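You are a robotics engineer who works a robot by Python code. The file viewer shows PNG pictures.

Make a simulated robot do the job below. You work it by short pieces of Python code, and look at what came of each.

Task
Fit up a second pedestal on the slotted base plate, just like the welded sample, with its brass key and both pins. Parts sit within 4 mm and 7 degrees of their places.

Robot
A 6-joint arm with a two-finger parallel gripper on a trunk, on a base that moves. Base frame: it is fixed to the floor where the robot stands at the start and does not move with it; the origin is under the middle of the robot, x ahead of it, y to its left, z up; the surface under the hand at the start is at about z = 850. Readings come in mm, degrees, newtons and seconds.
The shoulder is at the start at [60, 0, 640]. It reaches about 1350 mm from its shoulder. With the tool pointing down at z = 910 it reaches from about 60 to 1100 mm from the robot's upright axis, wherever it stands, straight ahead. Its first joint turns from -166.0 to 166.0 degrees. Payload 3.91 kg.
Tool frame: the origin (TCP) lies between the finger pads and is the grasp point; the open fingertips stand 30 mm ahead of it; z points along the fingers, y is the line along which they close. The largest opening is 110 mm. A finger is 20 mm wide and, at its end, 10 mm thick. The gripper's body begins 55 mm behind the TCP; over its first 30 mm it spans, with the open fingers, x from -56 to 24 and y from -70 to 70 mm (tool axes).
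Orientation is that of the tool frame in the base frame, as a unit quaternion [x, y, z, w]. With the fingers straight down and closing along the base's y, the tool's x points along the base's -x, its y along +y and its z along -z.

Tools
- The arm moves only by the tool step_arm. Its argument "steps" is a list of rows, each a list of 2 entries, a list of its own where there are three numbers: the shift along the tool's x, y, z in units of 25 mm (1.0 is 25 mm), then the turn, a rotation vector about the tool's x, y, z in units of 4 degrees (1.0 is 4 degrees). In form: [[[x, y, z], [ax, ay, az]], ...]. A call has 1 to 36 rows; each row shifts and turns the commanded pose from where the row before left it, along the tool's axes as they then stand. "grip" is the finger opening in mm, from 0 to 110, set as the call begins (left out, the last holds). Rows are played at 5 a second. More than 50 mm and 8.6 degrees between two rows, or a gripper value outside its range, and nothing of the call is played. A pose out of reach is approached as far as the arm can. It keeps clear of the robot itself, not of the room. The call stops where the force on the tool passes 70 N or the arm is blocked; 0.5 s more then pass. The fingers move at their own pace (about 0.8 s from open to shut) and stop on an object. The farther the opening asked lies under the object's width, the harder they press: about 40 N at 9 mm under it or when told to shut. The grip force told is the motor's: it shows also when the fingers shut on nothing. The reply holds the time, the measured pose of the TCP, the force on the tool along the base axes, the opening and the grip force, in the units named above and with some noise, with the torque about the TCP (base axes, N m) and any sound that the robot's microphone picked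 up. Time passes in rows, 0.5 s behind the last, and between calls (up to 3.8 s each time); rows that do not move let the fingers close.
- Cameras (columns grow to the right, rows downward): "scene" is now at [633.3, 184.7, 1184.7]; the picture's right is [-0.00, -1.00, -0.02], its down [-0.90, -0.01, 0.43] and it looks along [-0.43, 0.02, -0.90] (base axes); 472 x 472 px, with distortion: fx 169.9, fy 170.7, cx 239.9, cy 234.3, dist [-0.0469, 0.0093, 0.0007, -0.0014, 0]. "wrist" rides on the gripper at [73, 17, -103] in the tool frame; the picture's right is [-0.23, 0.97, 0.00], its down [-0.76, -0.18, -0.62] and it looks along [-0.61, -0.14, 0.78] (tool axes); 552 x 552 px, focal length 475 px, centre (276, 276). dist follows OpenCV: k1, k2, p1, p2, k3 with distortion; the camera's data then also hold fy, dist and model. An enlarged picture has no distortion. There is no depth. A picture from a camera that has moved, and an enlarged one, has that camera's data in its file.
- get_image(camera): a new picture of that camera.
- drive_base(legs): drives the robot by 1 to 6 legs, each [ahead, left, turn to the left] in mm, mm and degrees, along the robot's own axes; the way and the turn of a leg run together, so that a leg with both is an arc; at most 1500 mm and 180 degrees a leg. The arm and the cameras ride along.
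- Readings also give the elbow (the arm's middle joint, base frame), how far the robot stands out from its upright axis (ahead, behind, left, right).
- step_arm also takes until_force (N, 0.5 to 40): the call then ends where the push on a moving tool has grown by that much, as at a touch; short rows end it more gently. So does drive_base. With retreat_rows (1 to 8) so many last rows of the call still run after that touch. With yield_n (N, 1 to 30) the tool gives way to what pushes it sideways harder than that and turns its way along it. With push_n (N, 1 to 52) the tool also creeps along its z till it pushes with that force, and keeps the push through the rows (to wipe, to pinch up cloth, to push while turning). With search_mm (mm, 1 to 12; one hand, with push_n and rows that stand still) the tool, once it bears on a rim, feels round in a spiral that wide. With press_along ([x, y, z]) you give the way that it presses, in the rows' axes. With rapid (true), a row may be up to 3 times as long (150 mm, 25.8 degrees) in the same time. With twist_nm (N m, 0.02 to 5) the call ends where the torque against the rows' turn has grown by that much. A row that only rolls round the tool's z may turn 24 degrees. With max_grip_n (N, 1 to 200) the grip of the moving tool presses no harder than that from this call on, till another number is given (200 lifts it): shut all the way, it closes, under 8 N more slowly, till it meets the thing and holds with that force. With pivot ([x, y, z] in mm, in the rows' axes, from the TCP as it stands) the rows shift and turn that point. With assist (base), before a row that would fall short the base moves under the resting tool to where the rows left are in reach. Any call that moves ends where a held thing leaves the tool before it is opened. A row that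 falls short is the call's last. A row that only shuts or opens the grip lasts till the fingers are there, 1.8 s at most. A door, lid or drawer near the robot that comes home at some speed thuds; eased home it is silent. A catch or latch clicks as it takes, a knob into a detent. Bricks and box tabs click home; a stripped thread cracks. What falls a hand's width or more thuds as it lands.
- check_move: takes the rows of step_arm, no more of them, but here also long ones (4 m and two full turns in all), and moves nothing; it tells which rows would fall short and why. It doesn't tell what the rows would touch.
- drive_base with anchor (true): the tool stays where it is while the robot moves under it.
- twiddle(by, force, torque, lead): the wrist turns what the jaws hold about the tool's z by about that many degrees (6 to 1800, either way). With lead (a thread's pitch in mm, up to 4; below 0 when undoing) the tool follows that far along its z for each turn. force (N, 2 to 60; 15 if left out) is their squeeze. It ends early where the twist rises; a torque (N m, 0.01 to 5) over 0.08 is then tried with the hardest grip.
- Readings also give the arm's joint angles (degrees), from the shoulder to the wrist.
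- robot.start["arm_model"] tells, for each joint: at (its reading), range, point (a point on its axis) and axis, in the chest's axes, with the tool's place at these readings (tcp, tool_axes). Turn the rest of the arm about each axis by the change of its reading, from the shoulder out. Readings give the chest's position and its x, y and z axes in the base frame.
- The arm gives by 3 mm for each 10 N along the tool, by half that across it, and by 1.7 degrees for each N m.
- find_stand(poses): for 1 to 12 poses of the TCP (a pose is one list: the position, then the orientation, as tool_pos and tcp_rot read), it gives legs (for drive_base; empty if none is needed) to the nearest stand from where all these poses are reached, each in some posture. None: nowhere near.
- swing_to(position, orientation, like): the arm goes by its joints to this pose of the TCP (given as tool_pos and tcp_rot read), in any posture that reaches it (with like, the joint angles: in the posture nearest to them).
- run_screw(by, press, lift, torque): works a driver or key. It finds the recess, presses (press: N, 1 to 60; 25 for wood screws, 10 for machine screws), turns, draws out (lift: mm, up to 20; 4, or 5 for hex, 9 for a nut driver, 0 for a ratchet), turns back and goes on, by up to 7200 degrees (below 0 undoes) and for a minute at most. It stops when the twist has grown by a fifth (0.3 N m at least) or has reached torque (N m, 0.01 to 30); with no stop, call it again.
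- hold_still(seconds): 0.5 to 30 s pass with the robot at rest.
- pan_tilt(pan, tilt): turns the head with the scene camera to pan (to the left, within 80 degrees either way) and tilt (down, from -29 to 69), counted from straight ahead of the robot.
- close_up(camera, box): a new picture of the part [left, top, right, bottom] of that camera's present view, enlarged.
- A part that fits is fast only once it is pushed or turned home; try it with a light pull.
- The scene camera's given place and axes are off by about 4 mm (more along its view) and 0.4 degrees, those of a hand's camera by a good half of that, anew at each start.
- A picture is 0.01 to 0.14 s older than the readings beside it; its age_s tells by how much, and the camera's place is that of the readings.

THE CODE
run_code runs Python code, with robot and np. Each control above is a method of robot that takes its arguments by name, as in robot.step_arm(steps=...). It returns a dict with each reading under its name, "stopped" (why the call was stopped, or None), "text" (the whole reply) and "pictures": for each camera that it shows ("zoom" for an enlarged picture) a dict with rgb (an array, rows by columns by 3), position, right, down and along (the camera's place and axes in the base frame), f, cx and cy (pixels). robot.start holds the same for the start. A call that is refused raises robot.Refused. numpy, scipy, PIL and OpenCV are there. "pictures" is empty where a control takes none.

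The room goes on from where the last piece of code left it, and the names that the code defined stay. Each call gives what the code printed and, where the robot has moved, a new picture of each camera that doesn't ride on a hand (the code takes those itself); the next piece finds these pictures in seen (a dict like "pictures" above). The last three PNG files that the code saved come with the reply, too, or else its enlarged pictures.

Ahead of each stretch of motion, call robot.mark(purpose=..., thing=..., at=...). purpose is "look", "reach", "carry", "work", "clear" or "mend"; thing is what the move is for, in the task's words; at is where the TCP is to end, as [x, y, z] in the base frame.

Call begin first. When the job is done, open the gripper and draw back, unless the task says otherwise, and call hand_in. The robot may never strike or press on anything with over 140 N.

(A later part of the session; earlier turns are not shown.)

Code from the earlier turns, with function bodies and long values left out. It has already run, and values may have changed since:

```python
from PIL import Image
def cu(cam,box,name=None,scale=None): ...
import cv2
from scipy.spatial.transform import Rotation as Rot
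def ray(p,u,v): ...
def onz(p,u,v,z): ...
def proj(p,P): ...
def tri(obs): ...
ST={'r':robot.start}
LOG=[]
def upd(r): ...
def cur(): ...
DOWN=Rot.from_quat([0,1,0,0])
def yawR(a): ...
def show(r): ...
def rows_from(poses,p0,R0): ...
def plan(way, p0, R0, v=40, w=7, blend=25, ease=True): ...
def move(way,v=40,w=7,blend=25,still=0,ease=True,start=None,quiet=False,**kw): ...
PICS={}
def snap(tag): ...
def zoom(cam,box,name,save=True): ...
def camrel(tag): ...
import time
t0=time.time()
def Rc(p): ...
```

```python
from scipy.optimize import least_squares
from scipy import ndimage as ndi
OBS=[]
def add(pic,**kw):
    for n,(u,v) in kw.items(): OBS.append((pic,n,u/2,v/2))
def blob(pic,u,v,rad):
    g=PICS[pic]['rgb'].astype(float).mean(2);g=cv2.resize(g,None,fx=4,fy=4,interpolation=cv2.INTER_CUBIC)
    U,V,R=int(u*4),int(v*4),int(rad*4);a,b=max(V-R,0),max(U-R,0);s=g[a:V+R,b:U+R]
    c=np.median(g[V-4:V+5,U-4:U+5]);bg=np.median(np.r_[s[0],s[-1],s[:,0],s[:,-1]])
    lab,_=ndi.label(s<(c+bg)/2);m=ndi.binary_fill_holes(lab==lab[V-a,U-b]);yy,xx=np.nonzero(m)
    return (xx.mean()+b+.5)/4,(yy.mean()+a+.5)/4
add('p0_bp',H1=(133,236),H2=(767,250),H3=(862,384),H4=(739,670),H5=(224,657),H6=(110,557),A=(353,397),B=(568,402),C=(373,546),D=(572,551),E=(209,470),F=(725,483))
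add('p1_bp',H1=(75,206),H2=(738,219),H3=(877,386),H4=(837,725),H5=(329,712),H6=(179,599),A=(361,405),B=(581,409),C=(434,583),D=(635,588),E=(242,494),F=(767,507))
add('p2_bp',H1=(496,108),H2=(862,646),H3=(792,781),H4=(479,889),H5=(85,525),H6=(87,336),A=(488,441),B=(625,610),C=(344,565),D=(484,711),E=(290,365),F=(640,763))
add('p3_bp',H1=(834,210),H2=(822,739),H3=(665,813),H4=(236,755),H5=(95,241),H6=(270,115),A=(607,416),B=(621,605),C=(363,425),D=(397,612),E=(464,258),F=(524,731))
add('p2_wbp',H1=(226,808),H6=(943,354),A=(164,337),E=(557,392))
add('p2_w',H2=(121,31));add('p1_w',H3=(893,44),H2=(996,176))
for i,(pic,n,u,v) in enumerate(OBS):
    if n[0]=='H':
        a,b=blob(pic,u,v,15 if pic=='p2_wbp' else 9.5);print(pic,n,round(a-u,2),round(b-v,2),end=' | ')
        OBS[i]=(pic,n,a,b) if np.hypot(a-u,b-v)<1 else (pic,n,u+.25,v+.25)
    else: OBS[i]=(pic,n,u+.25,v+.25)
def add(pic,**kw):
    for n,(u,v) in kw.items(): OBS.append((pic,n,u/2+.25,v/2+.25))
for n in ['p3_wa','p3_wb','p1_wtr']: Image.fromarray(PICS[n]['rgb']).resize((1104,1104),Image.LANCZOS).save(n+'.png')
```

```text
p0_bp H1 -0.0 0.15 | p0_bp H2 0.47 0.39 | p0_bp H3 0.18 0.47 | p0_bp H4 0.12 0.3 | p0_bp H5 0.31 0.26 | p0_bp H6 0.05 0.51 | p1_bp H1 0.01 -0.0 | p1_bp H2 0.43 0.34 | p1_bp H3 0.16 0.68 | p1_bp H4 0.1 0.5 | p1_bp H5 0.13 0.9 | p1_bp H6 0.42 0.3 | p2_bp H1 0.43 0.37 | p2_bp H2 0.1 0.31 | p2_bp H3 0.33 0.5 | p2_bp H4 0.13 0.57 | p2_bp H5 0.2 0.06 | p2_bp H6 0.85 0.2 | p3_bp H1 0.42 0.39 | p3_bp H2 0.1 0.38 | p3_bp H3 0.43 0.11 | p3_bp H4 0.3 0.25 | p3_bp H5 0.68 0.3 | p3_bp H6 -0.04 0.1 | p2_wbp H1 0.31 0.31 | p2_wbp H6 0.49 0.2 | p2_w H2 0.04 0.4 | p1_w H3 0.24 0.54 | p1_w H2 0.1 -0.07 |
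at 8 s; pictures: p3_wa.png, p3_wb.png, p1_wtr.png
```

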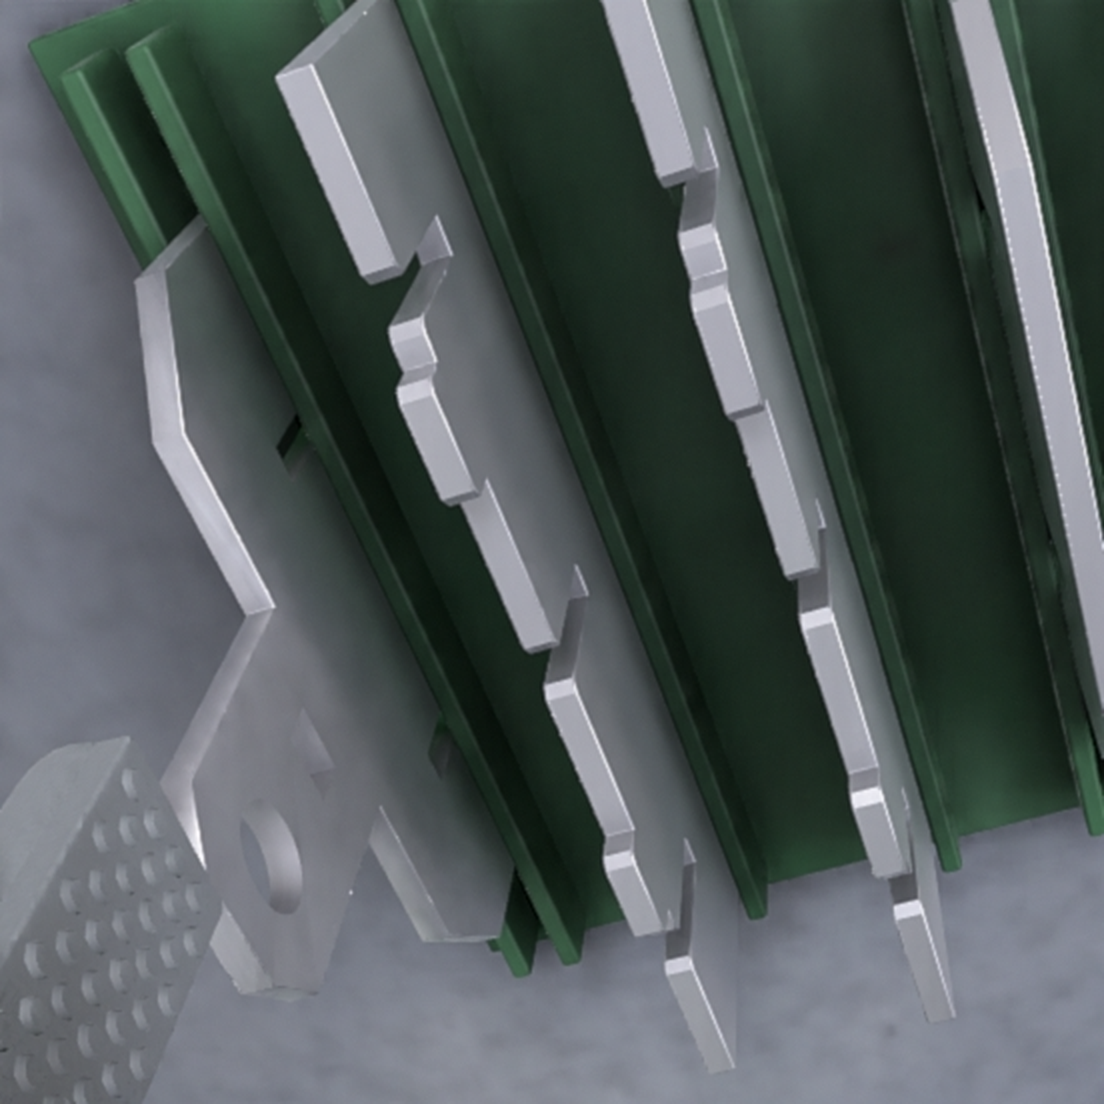

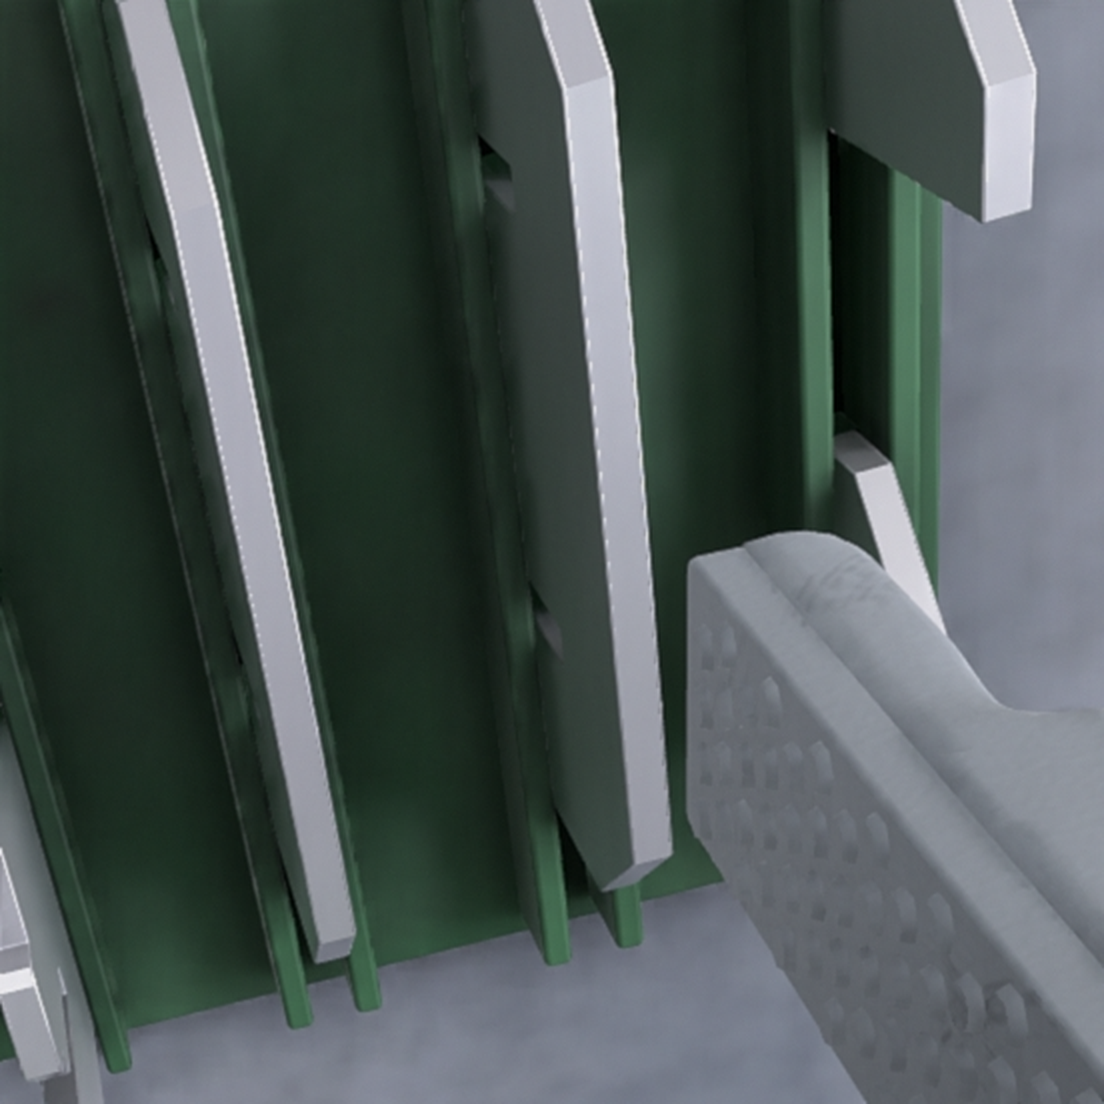

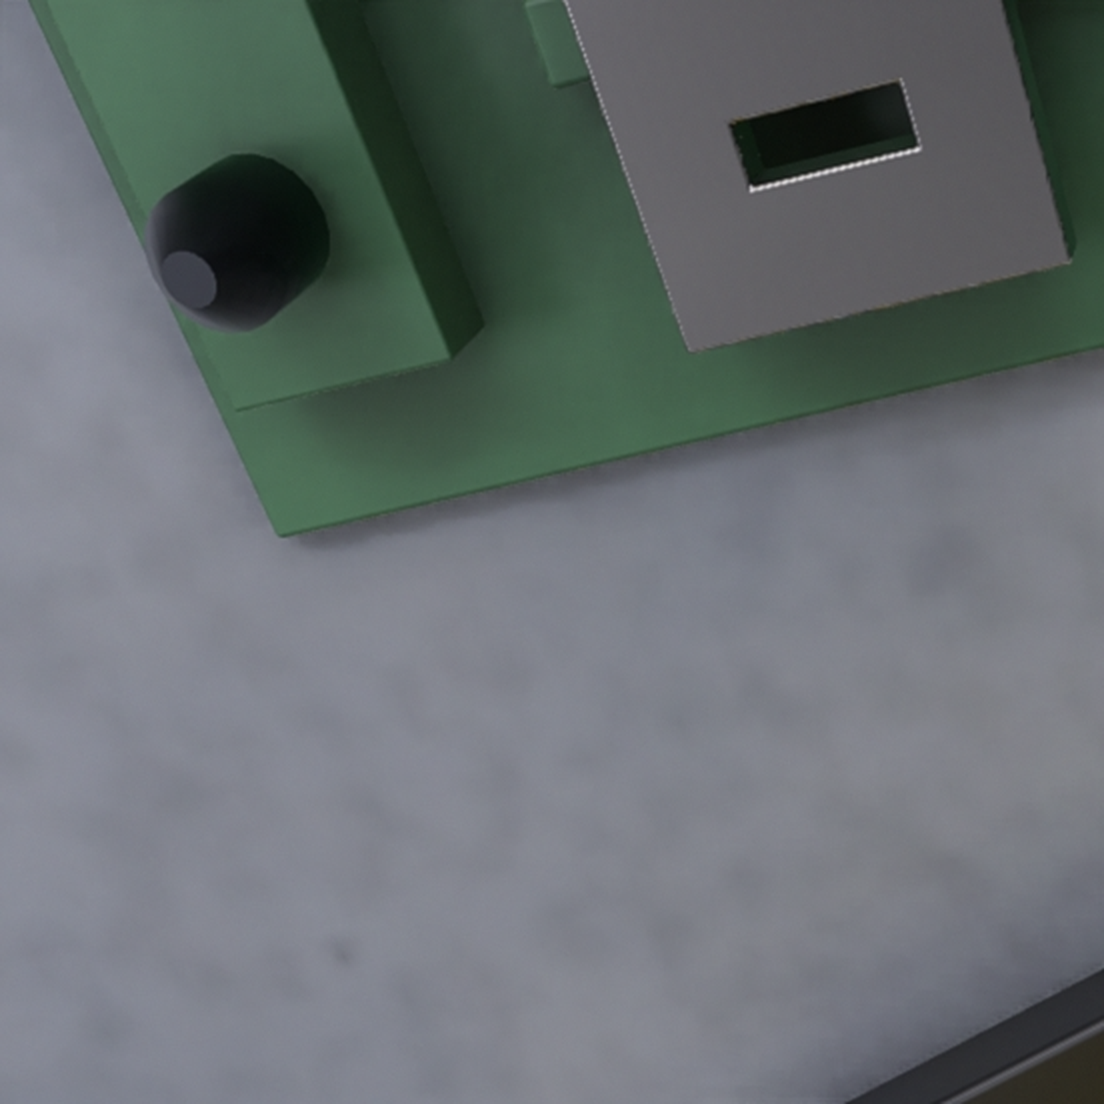

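```python
add('p3_wa',W2a=(295,70),W2b=(722,1070),W1b=(942,1020));add('p3_rkR',W2a=(370,907),W2b=(420,63),W1b=(190,85),W1a=(223,914))
add('p0_rk',W2a=(420.5,419),W1a=(481.5,545.5),R1a=(487,730),R1b=(207,714),R2a=(435,634),R2b=(137,628),G1a=(495,819),G1b=(457,819),G2a=(242,813),G2b=(204,812))
add('p3_wb',R1a=(589,82),R1b=(652,860),R2a=(194,208),R2b=(335,941),G1a=(1010,79),G1b=(1008,214))
add('p3_rkL',R1a=(496,837),R1b=(374,307),R2a=(688,826),R2b=(615,288),G1a=(286,796),G1b=(266,729),G2a=(118,271),G2b=(83,168))
add('p1_wtr',P1=(189,279),C2s=(825,135),C2a=(692,351),C2b=(1070,262));add('p1_tr',P1=(839,452),C2s=(529,390),C2a=(636,317),C2b=(438,312),C1s=(178,383),C1t=(182,620),C1h=(180,507),C2h=(514,515))
add('p0_tr',P1=(878,436),C2s=(565,353),C2a=(674,297),C2b=(495,294),C1s=(243,346),C1t=(198,532),C1h=(220,442),C2h=(528,450))
def spose(tag):
    s=PICS[tag+'_s'];return np.array(s['position']),Rot.from_matrix(Rc(s))
def campose(tag,cam,x,dp=None):
    p,R=spose(tag)
    if dp is not None: p=p+dp[:3];R=Rot.from_rotvec(dp[3:],degrees=True)*R
    p,R=p+R.apply(x[:3]),R*Rot.from_rotvec(x[3:6],degrees=True)
    if cam=='wrist': p,R=p+R.apply(x[6:9]),R*Rot.from_rotvec(x[9:12],degrees=True)
    return p,R
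X0=np.array([0,0,0,0,0,0,-16.1,156.4,.9,-3.58,88.52,-141.6,0,0])
def CP(name,x=None,dp=None):
    x=CAL if x is None else x
    q=dict(PICS[name]);p,R=campose(q['tag'],q['cam'],x,dp);M=R.as_matrix()
    q.update(position=p,right=M[:,0],down=M[:,1],along=M[:,2]);sc=1+x[12 if q['cam']=='scene' else 13]/100
    q['f']=q['f']*sc
    if 'fy' in q:q['fy']=q['fy']*sc
    return q
def BA(sp=.05,sr=.01,sf=1e-3,verbose=True):
    names=sorted({o[1] for o in OBS});pics=sorted({o[0] for o in OBS});tags=sorted({PICS[p]['tag'] for p in pics})
    P0=np.array([tri([(CP(p,X0),u,v) for p,m,u,v in OBS if m==n])[0] for n in names])
    grp={p:([names.index(o[1]) for o in OBS if o[0]==p],np.array([o[2:] for o in OBS if o[0]==p])) for p in pics}
    def f(z,det=False):
        x=z[:14];D=z[14:14+6*len(tags)].reshape(-1,6);P=z[14+6*len(tags):].reshape(-1,3);res=[]
        for p in pics:
            e=proj(CP(p,x,D[tags.index(PICS[p]['tag'])]),P[grp[p][0]])-grp[p][1];res.append(e.ravel()/.3)
            if det: print(p,np.round(np.sqrt((e**2).mean()),2),end='; ')
        res+= [(x-X0)/np.array([4,4,4,.5,.5,.5,6,6,6,1,1,1,sf,sf]),(D/np.array([sp]*3+[sr]*3)).ravel()]
        return np.concatenate(res)
    o=least_squares(f,np.r_[X0,np.zeros(6*len(tags)),P0.ravel()],loss='soft_l1',f_scale=2)
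    sd=np.sqrt(np.diag(np.linalg.inv(o.jac.T@o.jac)))
    f(o.x,True);print('\ncost',o.cost,'\nx',o.x[:14],'\nsd',sd[:14]);print(o.x[14:14+6*len(tags)].reshape(-1,6))
    PT=dict(zip(names,o.x[14+6*len(tags):].reshape(-1,3)))
    if verbose:
        for n in names: print(n,PT[n])
    return o.x[:14],PT
CAL,PT=BA()
_=BA(.5,.1,1,False)
_=BA(.05,.01,1,False)
zoom('scene',[95,265,175,345],'p3_fL');zoom('scene',[320,265,400,345],'p3_fR');zoom('wrist',[50,190,150,290],'p3_wfL')
```

```text
p0_bp 0.15; p0_rk 1.13; p0_tr 0.19; p1_bp 0.18; p1_tr 0.35; p1_w 0.25; p1_wtr 0.25; p2_bp 0.23; p2_w 0.24; p2_wbp 0.26; p3_bp 0.16; p3_rkL 0.35; p3_rkR 0.12; p3_wa 0.04; p3_wb 0.21; 
cost 88.68110321921404 
x [  -0.95   -3.2    -2.34   -0.16    0.12    0.06  -16.24  156.47    5.66   -3.14   88.75 -141.44    0.     -0.  ] 
sd [0.22 1.86 3.83 0.03 0.02 0.03 0.43 0.34 0.34 0.1  0.1  0.06 0.   0.  ]
[[-0.01 -0.    0.    0.    0.    0.  ]
 [ 0.02 -0.01 -0.03 -0.01 -0.01  0.  ]
 [-0.03  0.01  0.03  0.    0.01  0.  ]
 [ 0.02 -0.   -0.   -0.   -0.   -0.01]]
A [430.03 304.66 857.24]
B [428.66 224.87 857.49]
C [359.9  305.97 857.2 ]
C1h [360.23  31.06 872.68]
C1s [394.91  30.4  872.4 ]
C1t [325.32  31.76 872.89]
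C2a [412.95 -83.92 872.83]
C2b [413.85 -34.8  873.1 ]
C2h [358.46 -58.81 872.75]
C2s [393.78 -59.18 873.07]
D [358.48 225.96 857.25]
E [396.29 365.19 857.42]
F [392.39 165.54 857.57]
G1a [309.73 555.64 923.75]
G1b [309.66 571.49 923.3 ]
G2a [312.12 660.63 923.79]
G2b [312.18 676.49 923.79]
H1 [494.29 373.46 856.53]
H2 [490.27 153.59 856.83]
H3 [436.61 116.7  856.87]
H4 [294.27 157.23 856.74]
H5 [298.37 377.21 856.57]
H6 [352.06 414.13 856.53]
P1 [ 387.49 -129.03  898.83]
R1a [357.15 540.97 921.75]
R1b [359.44 651.18 921.68]
R2a [405.39 540.08 921.77]
R2b [407.75 650.04 922.39]
W1a [452.42 494.43 930.82]
W1b [456.28 694.31 930.31]
W2a [500.65 493.42 930.79]
W2b [504.49 693.49 930.14]
p0_bp 0.13; p0_rk 1.08; p0_tr 0.19; p1_bp 0.16; p1_tr 0.33; p1_w 0.24; p1_wtr 0.26; p2_bp 0.22; p2_w 0.33; p2_wbp 0.24; p3_bp 0.15; p3_rkL 0.33; p3_rkR 0.19; p3_wa 0.08; p3_wb 0.2; 
cost 81.77838514931801 
x [  -0.58   -3.01   -1.48   -0.1     0.08    0.05  -16.37  155.14    5.91   -3.23   88.75 -141.42   -0.19   -0.52] 
sd [1.06 2.15 3.77 0.11 0.1  0.15 0.46 1.16 1.02 0.11 0.14 0.09 0.29 0.39]
[[-0.1  -0.01  0.11 -0.01 -0.03  0.01]
 [ 0.13 -0.15 -0.23 -0.01  0.01  0.02]
 [-0.13  0.26  0.16 -0.03  0.01  0.01]
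 [ 0.1  -0.11 -0.04  0.    0.02 -0.03]]
p0_bp 0.15; p0_rk 1.12; p0_tr 0.18; p1_bp 0.19; p1_tr 0.34; p1_w 0.29; p1_wtr 0.25; p2_bp 0.23; p2_w 0.28; p2_wbp 0.26; p3_bp 0.16; p3_rkL 0.35; p3_rkR 0.15; p3_wa 0.07; p3_wb 0.2; 
cost 87.57721165945955 
x [  -0.98   -3.41   -2.29   -0.17    0.12    0.06  -16.3   155.52    6.76   -3.19   88.83 -141.37    0.09   -0.49] 
sd [0.24 1.91 3.83 0.04 0.02 0.03 0.43 0.83 0.83 0.11 0.11 0.08 0.17 0.37]
[[-0.01 -0.    0.01  0.    0.    0.  ]
 [ 0.02 -0.01 -0.03 -0.   -0.01 -0.  ]
 [-0.03  0.01  0.03  0.    0.01  0.  ]
 [ 0.02 -0.   -0.01 -0.   -0.   -0.01]]
at 8 s; pictures: p3_fL.png, p3_fR.png, p3_wfL.png
```

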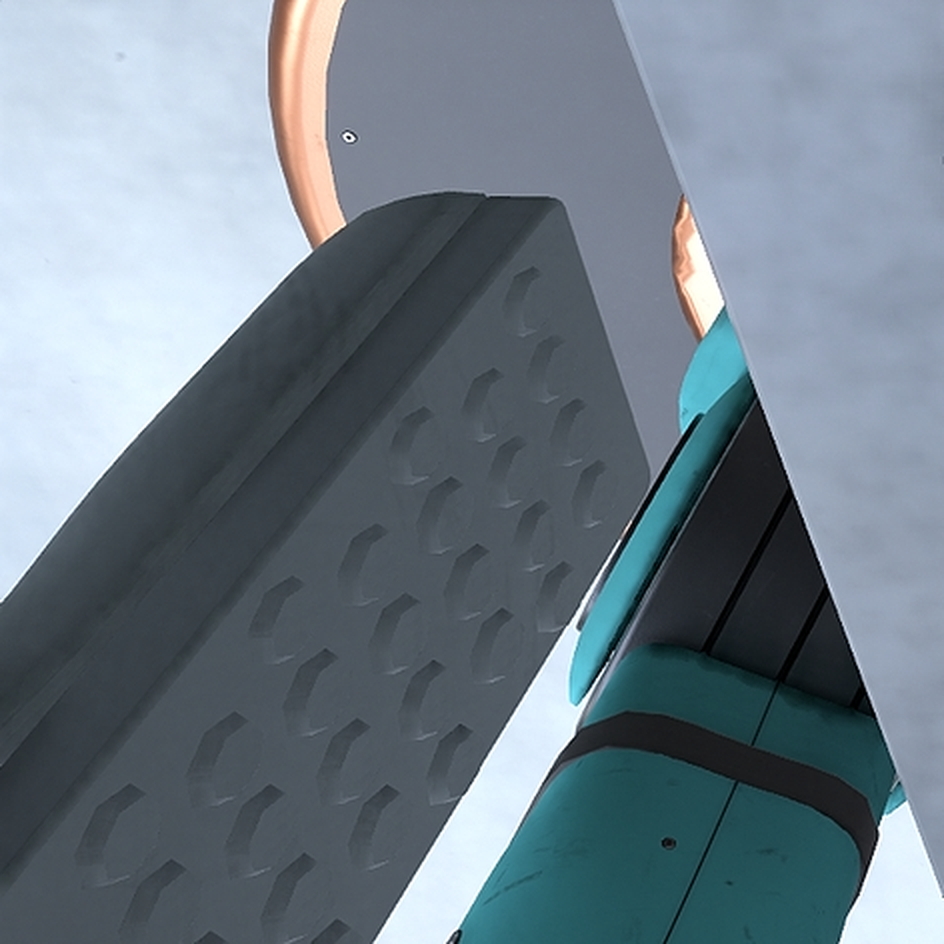

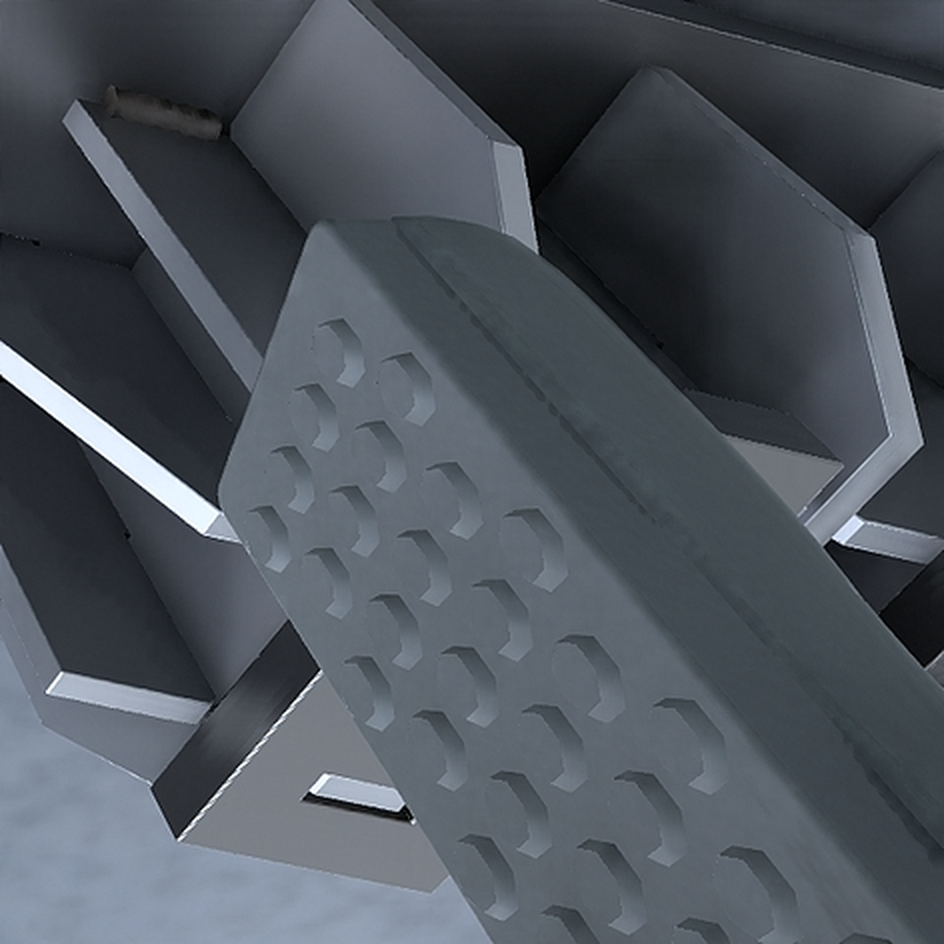

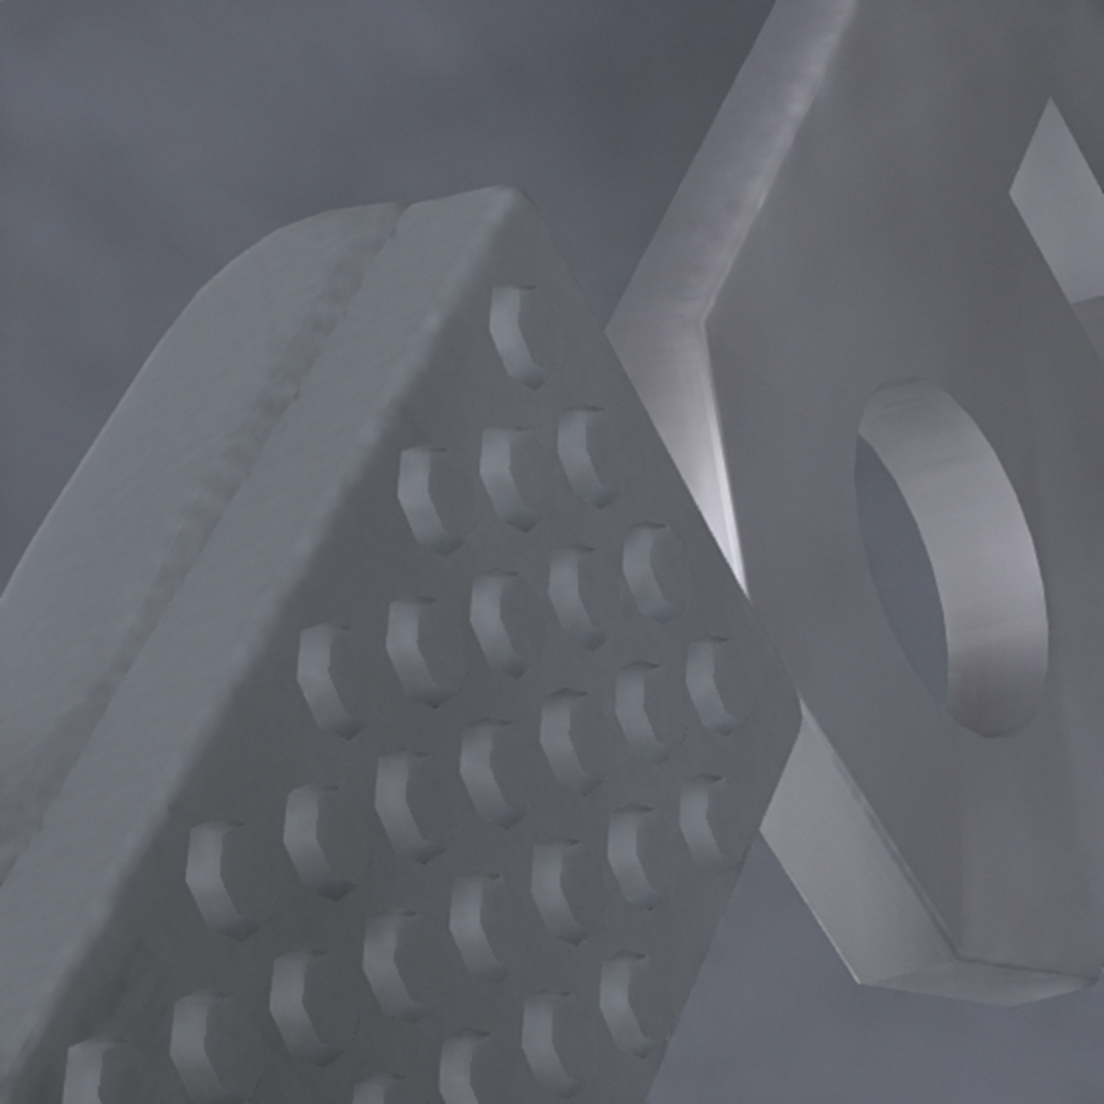

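```python
HE=[(PICS[t+'_s']['tool'],spose(t)) for t in ['p0','p1','p2','p3']]
def he():
    ps=np.array([Rot.from_quat(q).inv().apply(p-np.array(t)) for (t,q),(p,R) in HE]);Rs=Rot.concatenate([Rot.from_quat(q).inv()*R for (t,q),(p,R) in HE])
    return ps.mean(0),Rs.mean(),ps.std(0)
HP,HR,sd=he();print(HP,np.round(HR.as_matrix(),4).tolist(),sd)
def toolpose(tag):
    p,R=spose(tag);Rt=R*HR.inv();return p-Rt.apply(HP),Rt
def T3(*obs): return tri([(CP(p),u/2+.25,v/2+.25) for p,u,v in obs])
def OZ(p,u,v,z): return onz(CP(p),u/2+.25,v/2+.25,z)
tp,tR=toolpose('p3')
for t in ['p0','p1','p2','p3']: a,b=toolpose(t);print(t,a,(b*DOWN.inv()).as_euler('zyx',degrees=True))
for o in [[('p3_fL',563,198),('p3_wb',686,822)],[('p3_fL',652,482),('p3_wb',688,558)],[('p3_fR',314,220),('p3_wfL',804,712)],[('p3_fR',216,497),('p3_wfL',516,182)]]:
    P,e=T3(*o);print(tR.inv().apply(P-tp),e)
from PIL import ImageDraw
def ortho(name,o,ex,ey,xr,yr,s=4,grid=10):
    q=CP(name);xs=np.arange(xr[0],xr[1],1/s)+.5/s;ys=np.arange(yr[1],yr[0],-1/s)-.5/s;X,Y=np.meshgrid(xs,ys)
    P=np.array(o)+X.reshape(-1,1)*np.array(ex)+Y.reshape(-1,1)*np.array(ey);uv=(proj(q,P)-.5).astype(np.float32).reshape(*X.shape,2)
    im=Image.fromarray(cv2.remap(q['rgb'],uv[...,0],uv[...,1],cv2.INTER_CUBIC));d=ImageDraw.Draw(im,'RGBA')
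    if grid:
        for x in range(int(np.ceil(xr[0]/grid)*grid),int(xr[1]),grid): d.line([((x-xr[0])*s,0),((x-xr[0])*s,im.height)],fill=(255,255,0,50));d.text(((x-xr[0])*s+1,1),str(x),fill=(255,255,0))
        for y in range(int(np.ceil(yr[0]/grid)*grid),int(yr[1]),grid): d.line([(0,(yr[1]-y)*s),(im.width,(yr[1]-y)*s)],fill=(255,255,0,50));d.text((1,(yr[1]-y)*s+1),str(y),fill=(255,255,0))
    return im
def vstack(ims):
    o=Image.new('RGB',(max(i.width for i in ims),sum(i.height for i in ims)));y=0
    for i in ims:o.paste(i,(0,y));y+=i.height
    return o
def hstack(ims):
    o=Image.new('RGB',(sum(i.width for i in ims),max(i.height for i in ims)));x=0
    for i in ims:o.paste(i,(x,0));x+=i.width
    return o
ez=np.array([0,0,1.]);ru=PT['W1b']-PT['W1a'];ru[2]=0;ru/=np.linalg.norm(ru);rn=np.cross(ru,ez);print(ru,rn)
c1=(PT['W1a']+PT['W1b'])/2*[1,1,0]
vstack([ortho('p0_rk',c1+rn*3,ru,ez,(-110,110),(850,950)),ortho('p0_rk',c1+rn*(-48.2+3),ru,ez,(-110,110),(850,940)),ortho('p3_rkL',c1+rn*(-144+3),ru,ez,(-110,110),(850,940))]).save('a.png')
vstack([ortho('p3_rkR',c1+rn*(96.4-3),ru,ez,(-110,110),(860,1000)),ortho('p3_wa',c1+rn*(96.4-3),ru,ez,(-110,110),(860,1000))]).save('b.png')
Image.fromarray(PICS['p2_wsm']['rgb']).resize((1104,1104),Image.LANCZOS).save('c.png')
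```

```text
[-67.97   1.63 -36.78] [[0.0004, 0.9036, 0.4283], [-0.9999, -0.007, 0.0156], [0.0171, -0.4283, 0.9035]] [0.51 0.32 0.64]
p0 [ 565.28  183.07 1148.01] [0.01 0.08 0.01]
p1 [ 416.35   -1.34 1120.97] [0.01 0.12 0.01]
p2 [ 425.22  269.49 1085.61] [49.86 -0.14 -0.31]
p3 [ 445.43  537.53 1101.41] [85.3  -0.11  0.  ]
[-9.85 56.87 32.31] [0.11 0.11]
[ 9.63 57.15 32.63] [0.01 0.01]
[ -9.75 -54.54  32.36] [0.21 0.21]
[  9.55 -54.79  32.6 ] [0.18 0.18]
[0.02 1.   0.  ] [ 1.   -0.02  0.  ]
at 8 s; pictures: a.png, b.png, c.png
```

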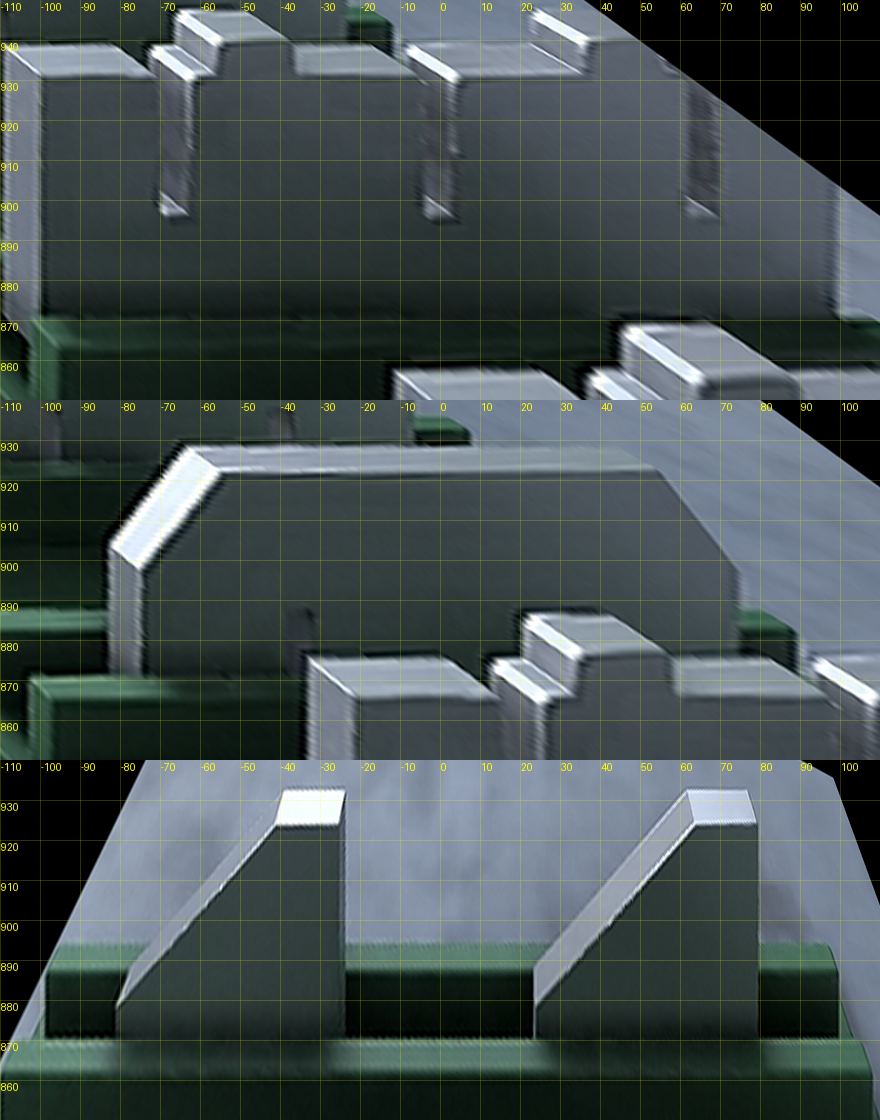

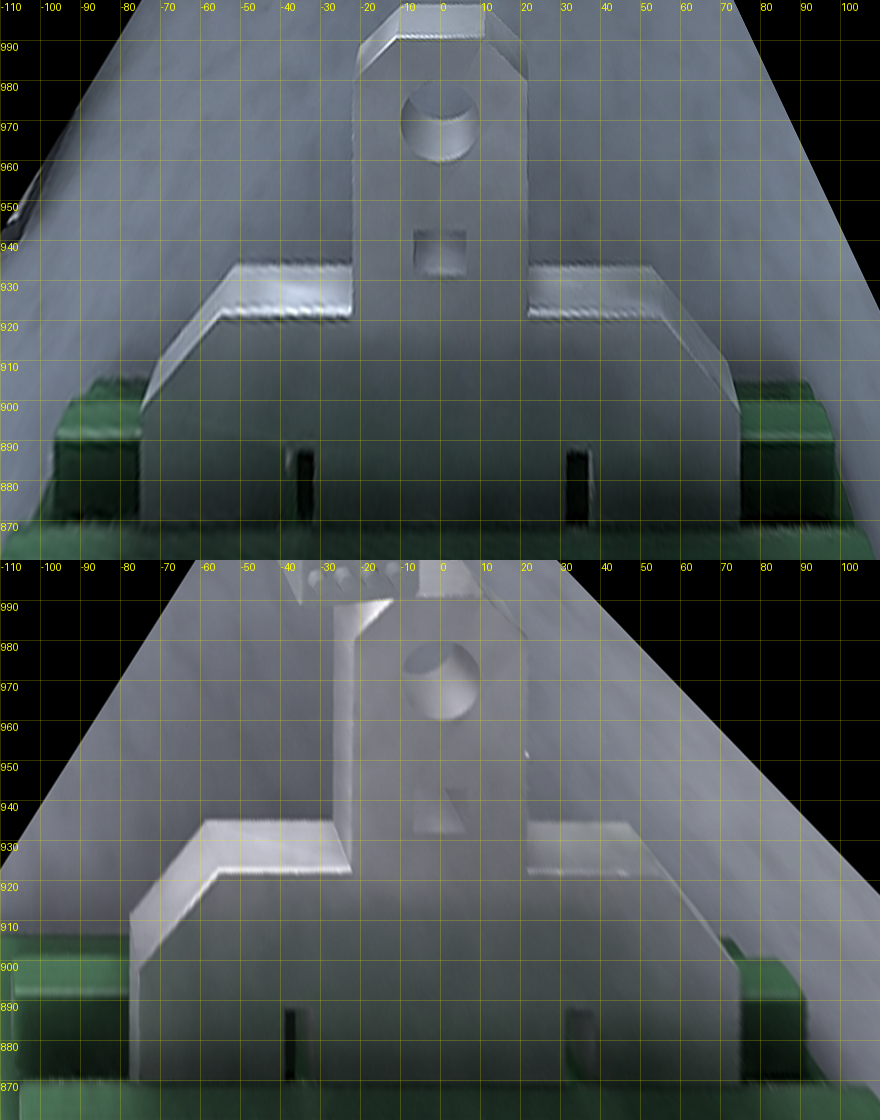

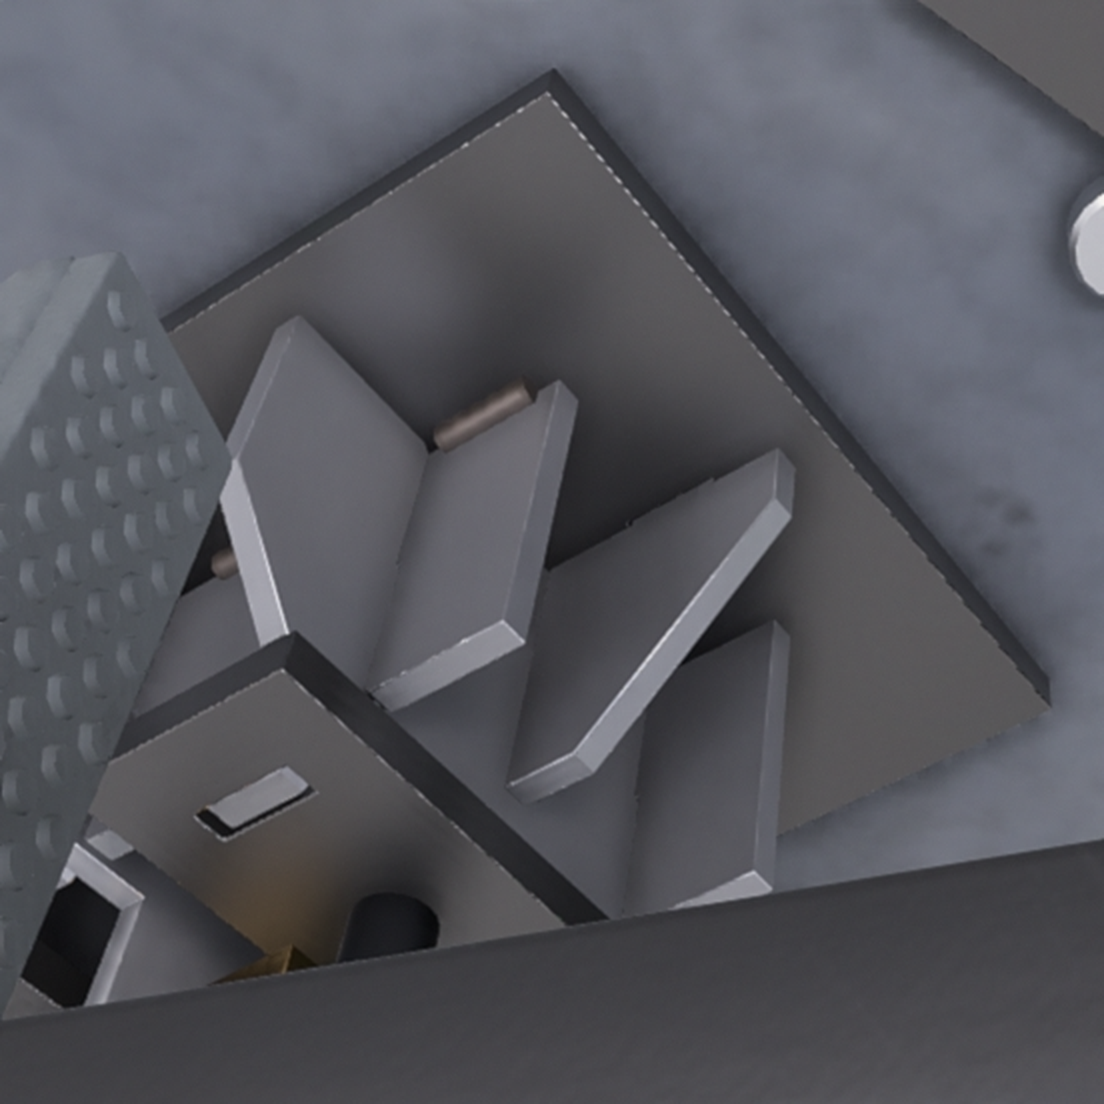

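```python
dz=860-np.mean([PT[n][2] for n in 'ABCDEF']);print(dz)
CAL[:3]+=HR.inv().apply([0,0,-dz])
for n in PT: PT[n]=tri([(CP(p),u,v) for p,m,u,v in OBS if m==n])[0]
FO=[[('p3_fL',563,198),('p3_wb',686,822)],[('p3_fL',652,482),('p3_wb',688,558)],[('p3_fR',314,220),('p3_wfL',804,712)],[('p3_fR',216,497),('p3_wfL',516,182)]]
F=np.array([tR.inv().apply(T3(*o)[0]-tp) for o in FO]);print(F.mean(0))
HP=HP-(F.mean(0)-[0,0,30]);print(HP)
BC=np.mean([PT[n] for n in 'ABCDEF'],0);bu=(PT['E']-PT['F'])*200+(PT['A']-PT['B']+PT['C']-PT['D'])*80+(PT['H1']-PT['H2']+PT['H5']-PT['H4'])*220;bu[2]=0;bu/=np.linalg.norm(bu);bn=np.cross(bu,ez)
ru=PT['W1b']-PT['W1a']+PT['W2b']-PT['W2a'];ru[2]=0;ru/=np.linalg.norm(ru);rn=np.cross(ru,ez)
BY=np.degrees(np.arctan2(bu[1],bu[0]));RY=np.degrees(np.arctan2(ru[1],ru[0]));print(BC,BY,RY)
for n in 'ABCDEF':print(n,np.array([(PT[n]-BC)@bu,(PT[n]-BC)@bn,PT[n][2]]))
c1=(PT['W1a']+PT['W1b'])/2*[1,1,0]
for n in PT:
    if n[0] in 'WRG':print(n,np.array([(PT[n]-c1)@ru,(PT[n]-c1)@rn,PT[n][2]]))
print('slotA',[np.round([(OZ('p2_bpL',u,v,860)-BC)@bu,(OZ('p2_bpL',u,v,860)-BC)@bn],1).tolist() for u,v in [(675,301),(632,339),(760,495),(802,461)]])
print('slotE',[np.round([(OZ('p2_bpL',u,v,860)-BC)@bu,(OZ('p2_bpL',u,v,860)-BC)@bn],1).tolist() for u,v in [(157,107),(116,150),(240,288),(281,250)]])
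sa=T3(('p2_wsm',549,93),('p0_sm',561,905),('p2_bp',790,310),('p1_bp',325,73));sb=T3(('p2_wsm',1049,706),('p0_sm',209,783));sc=T3(('p0_sm',756,199),('p0_wsm',249,947));print(sa,sb,sc)
SC=(sb[0]+sc[0])/2;SC[2]=860;su=sc[0]-sa[0];su[2]=0;su/=np.linalg.norm(su);sn=np.cross(su,ez);print(SC,su)
def sl(P): return np.array([(P-SC)@su,(P-SC)@sn,P[2]-860])
print('pin',sl(T3(('p0_sm',303,238),('p0_wsm',767,948))[0]),'cap',sl(T3(('p0_sm',578,276),('p0_wsm',457,945))[0]),sl(T3(('p0_sm',533,484),('p0_wsm',518,753))[0]))
for u,v in [(315,335),(358,355),(306,352),(255,569),(300,586)]:print('key',sl(OZ('p0_sm',u,v,950)))
vstack([ortho('p2_wsm',SC+sn*3,su,ez,(-140,0),(-10,90),6),ortho('p0_sm',SC+ez*90,su,-sn,(-70,70),(-30,30),6)]).save('a.png')
```

```text
2.6377767346911014
[-0.1   1.17 29.84]
[-67.87   0.46 -36.62]
[394.3  265.41 860.02] 88.93087587135888 88.90795475318473
A [ 40.02  34.99 859.97]
B [-39.87  35.14 860.17]
C [ 39.88 -35.13 859.88]
D [-40.04 -35.07 859.88]
E [ 99.81   0.12 860.05]
F [-99.8   -0.05 860.16]
G1a [ -41.41 -143.79  926.38]
G1b [ -25.49 -144.04  926.14]
G2a [  63.51 -143.5   926.45]
G2b [  79.39 -143.68  926.43]
R1a [-55.29 -96.03 924.26]
R1b [ 56.24 -95.69 922.12]
R2a [-55.3  -47.85 924.33]
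R2b [ 54.78 -47.71 924.98]
W1a [-99.95  -0.   933.46]
W1b [ 99.95   0.   932.95]
W2a [-100.04   48.23  933.42]
W2b [100.06  48.23 932.78]
slotA [[52.9, 38.6], [52.9, 31.3], [27.2, 31.3], [27.2, 38.5]]
slotE [[110.4, 3.9], [110.2, -3.7], [89.2, -3.6], [89.1, 3.8]]
(array([531.49, 272.75, 858.53]), array([0.38, 1.15, 0.12, 0.87])) (array([590.89, 431.22, 858.45]), array([0.05, 0.05])) (array([782.28, 179.75, 861.4 ]), array([0.65, 0.65]))
[686.59 305.48 860.  ] [ 0.94 -0.35  0.  ]
pin [ 47.05   0.66 104.6 ] cap [69.98 56.25 81.53] [21.86 55.72 80.97]
key [32.43 -3.16 90.  ]
key [32.24  8.14 90.  ]
key [28.07 -5.08 90.  ]
key [-28.06 -14.63  90.  ]
key [-27.87  -1.49  90.  ]
at 8 s; pictures: a.png
```

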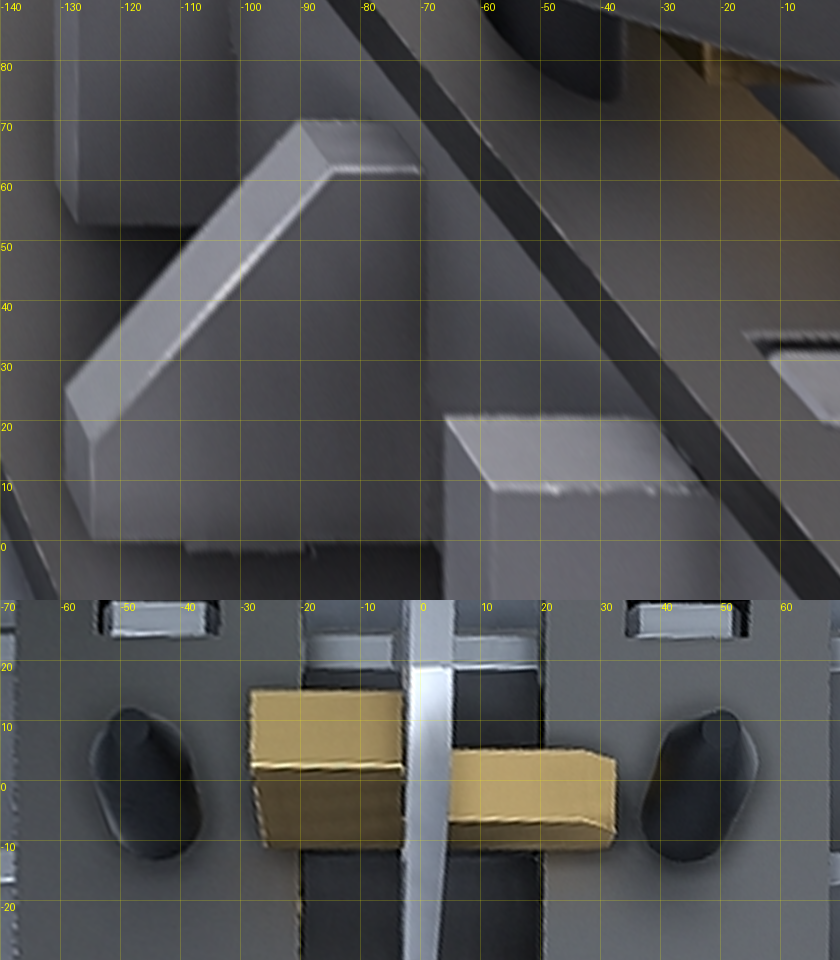

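```python
tp,tR=toolpose('p1');M=tR.as_matrix()
vstack([ortho('p1_s',tp+M[:,0]*-10,M[:,1],-M[:,2],(-110,110),(-40,50),4),ortho('p1_w',tp+M[:,0]*10,M[:,1],-M[:,2],(-110,110),(-40,70),4)]).save('a.png')
```

```text
at 8 s; pictures: a.png
```

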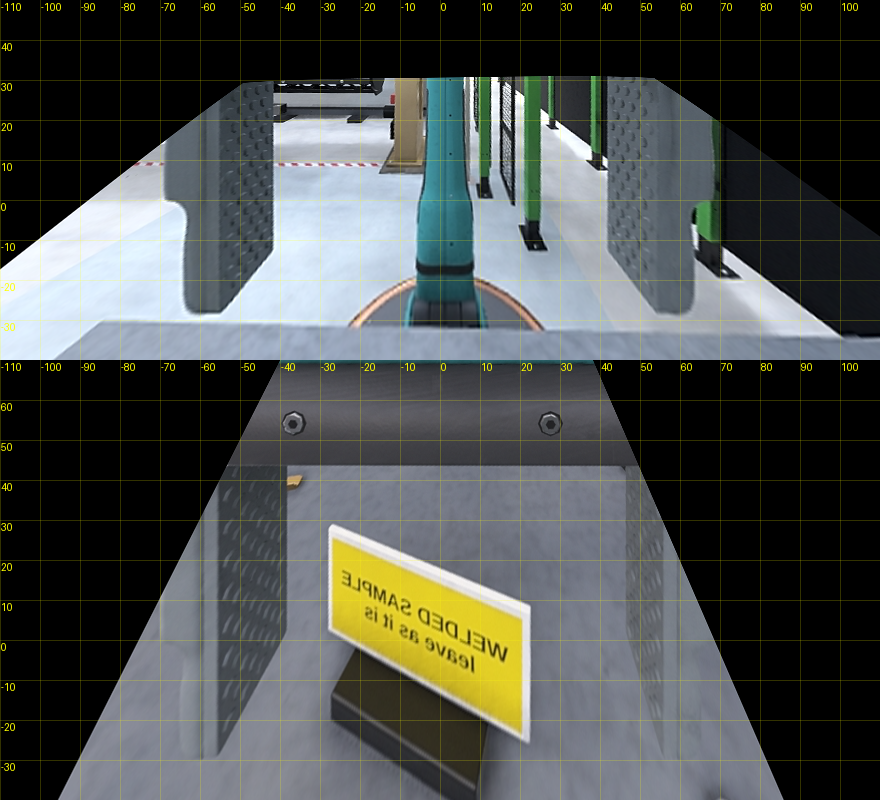

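```python
def upd(r):
    if 'tool_pos' in r:
        ST['r']=r; LOG.append({k:v for k,v in r.items() if k not in('pictures','text')})
        s=r['pictures'].get('scene') or robot.get_image(camera='scene')['pictures']['scene']
        p,R=np.array(s['position']),Rot.from_matrix(Rc(s));HE.append(((r['tool_pos'],r['tcp_rot']),(p,R)))
        Rt=R*HR.inv();ST['pose']=(p-Rt.apply(HP),Rt)
    return r
ST['pose']=toolpose('p3')
def cur(): return ST['pose']
def eul(R): return (R*DOWN.inv()).as_euler('zyx',degrees=True)
def show(r):
    p,R=cur()
    print('t',r['t'],'pos',p,'yaw,ry,rx',eul(R),'read',r['tool_pos'],'F',r.get('mean force',r['contact_force']),'M',r['moment'],'w',r['width'],'g',r['grasp_force'],'stop',r['stopped'])
    if 'cmd' in ST: print('    err',p-ST['cmd'][0],(R*ST['cmd'][1].inv()).as_rotvec(degrees=True))
    ex=[l for l in r['text'].split('\n') if not l.startswith(('t:','tool_pos','tcp_rot','contact_force','moment','width','grasp_force','joint angles','elbow','robot x','stands out','chest','head pan','joints allow','mean force'))]
    if ex: print('   ',ex)
W1=c1+ez*933.2;W2=(PT['W2a']+PT['W2b'])/2
robot.mark(purpose='reach',thing='first long web plate',at=(c1+ez*936).round(1).tolist())
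r=move([(c1+ez*1030,yawR(RY)),(c1+ez*978,yawR(RY))],v=28,grip=24,still=1)
snap('p4')
```

```text
t 10.1 pos [455.91 593.86 978.96] yaw,ry,rx [88.92  0.11  0.19] read [456.5, 593.3, 979.3] F [0.1, -0.3, -0.4] M [0.05, 0.01, -0.02] w 24.5 g 0.2 stop None
    err [ 1.57 -0.53  0.96] [0.19 0.11 0.01]
at 10 s; pictures: scene, scene.png, wrist.png
```

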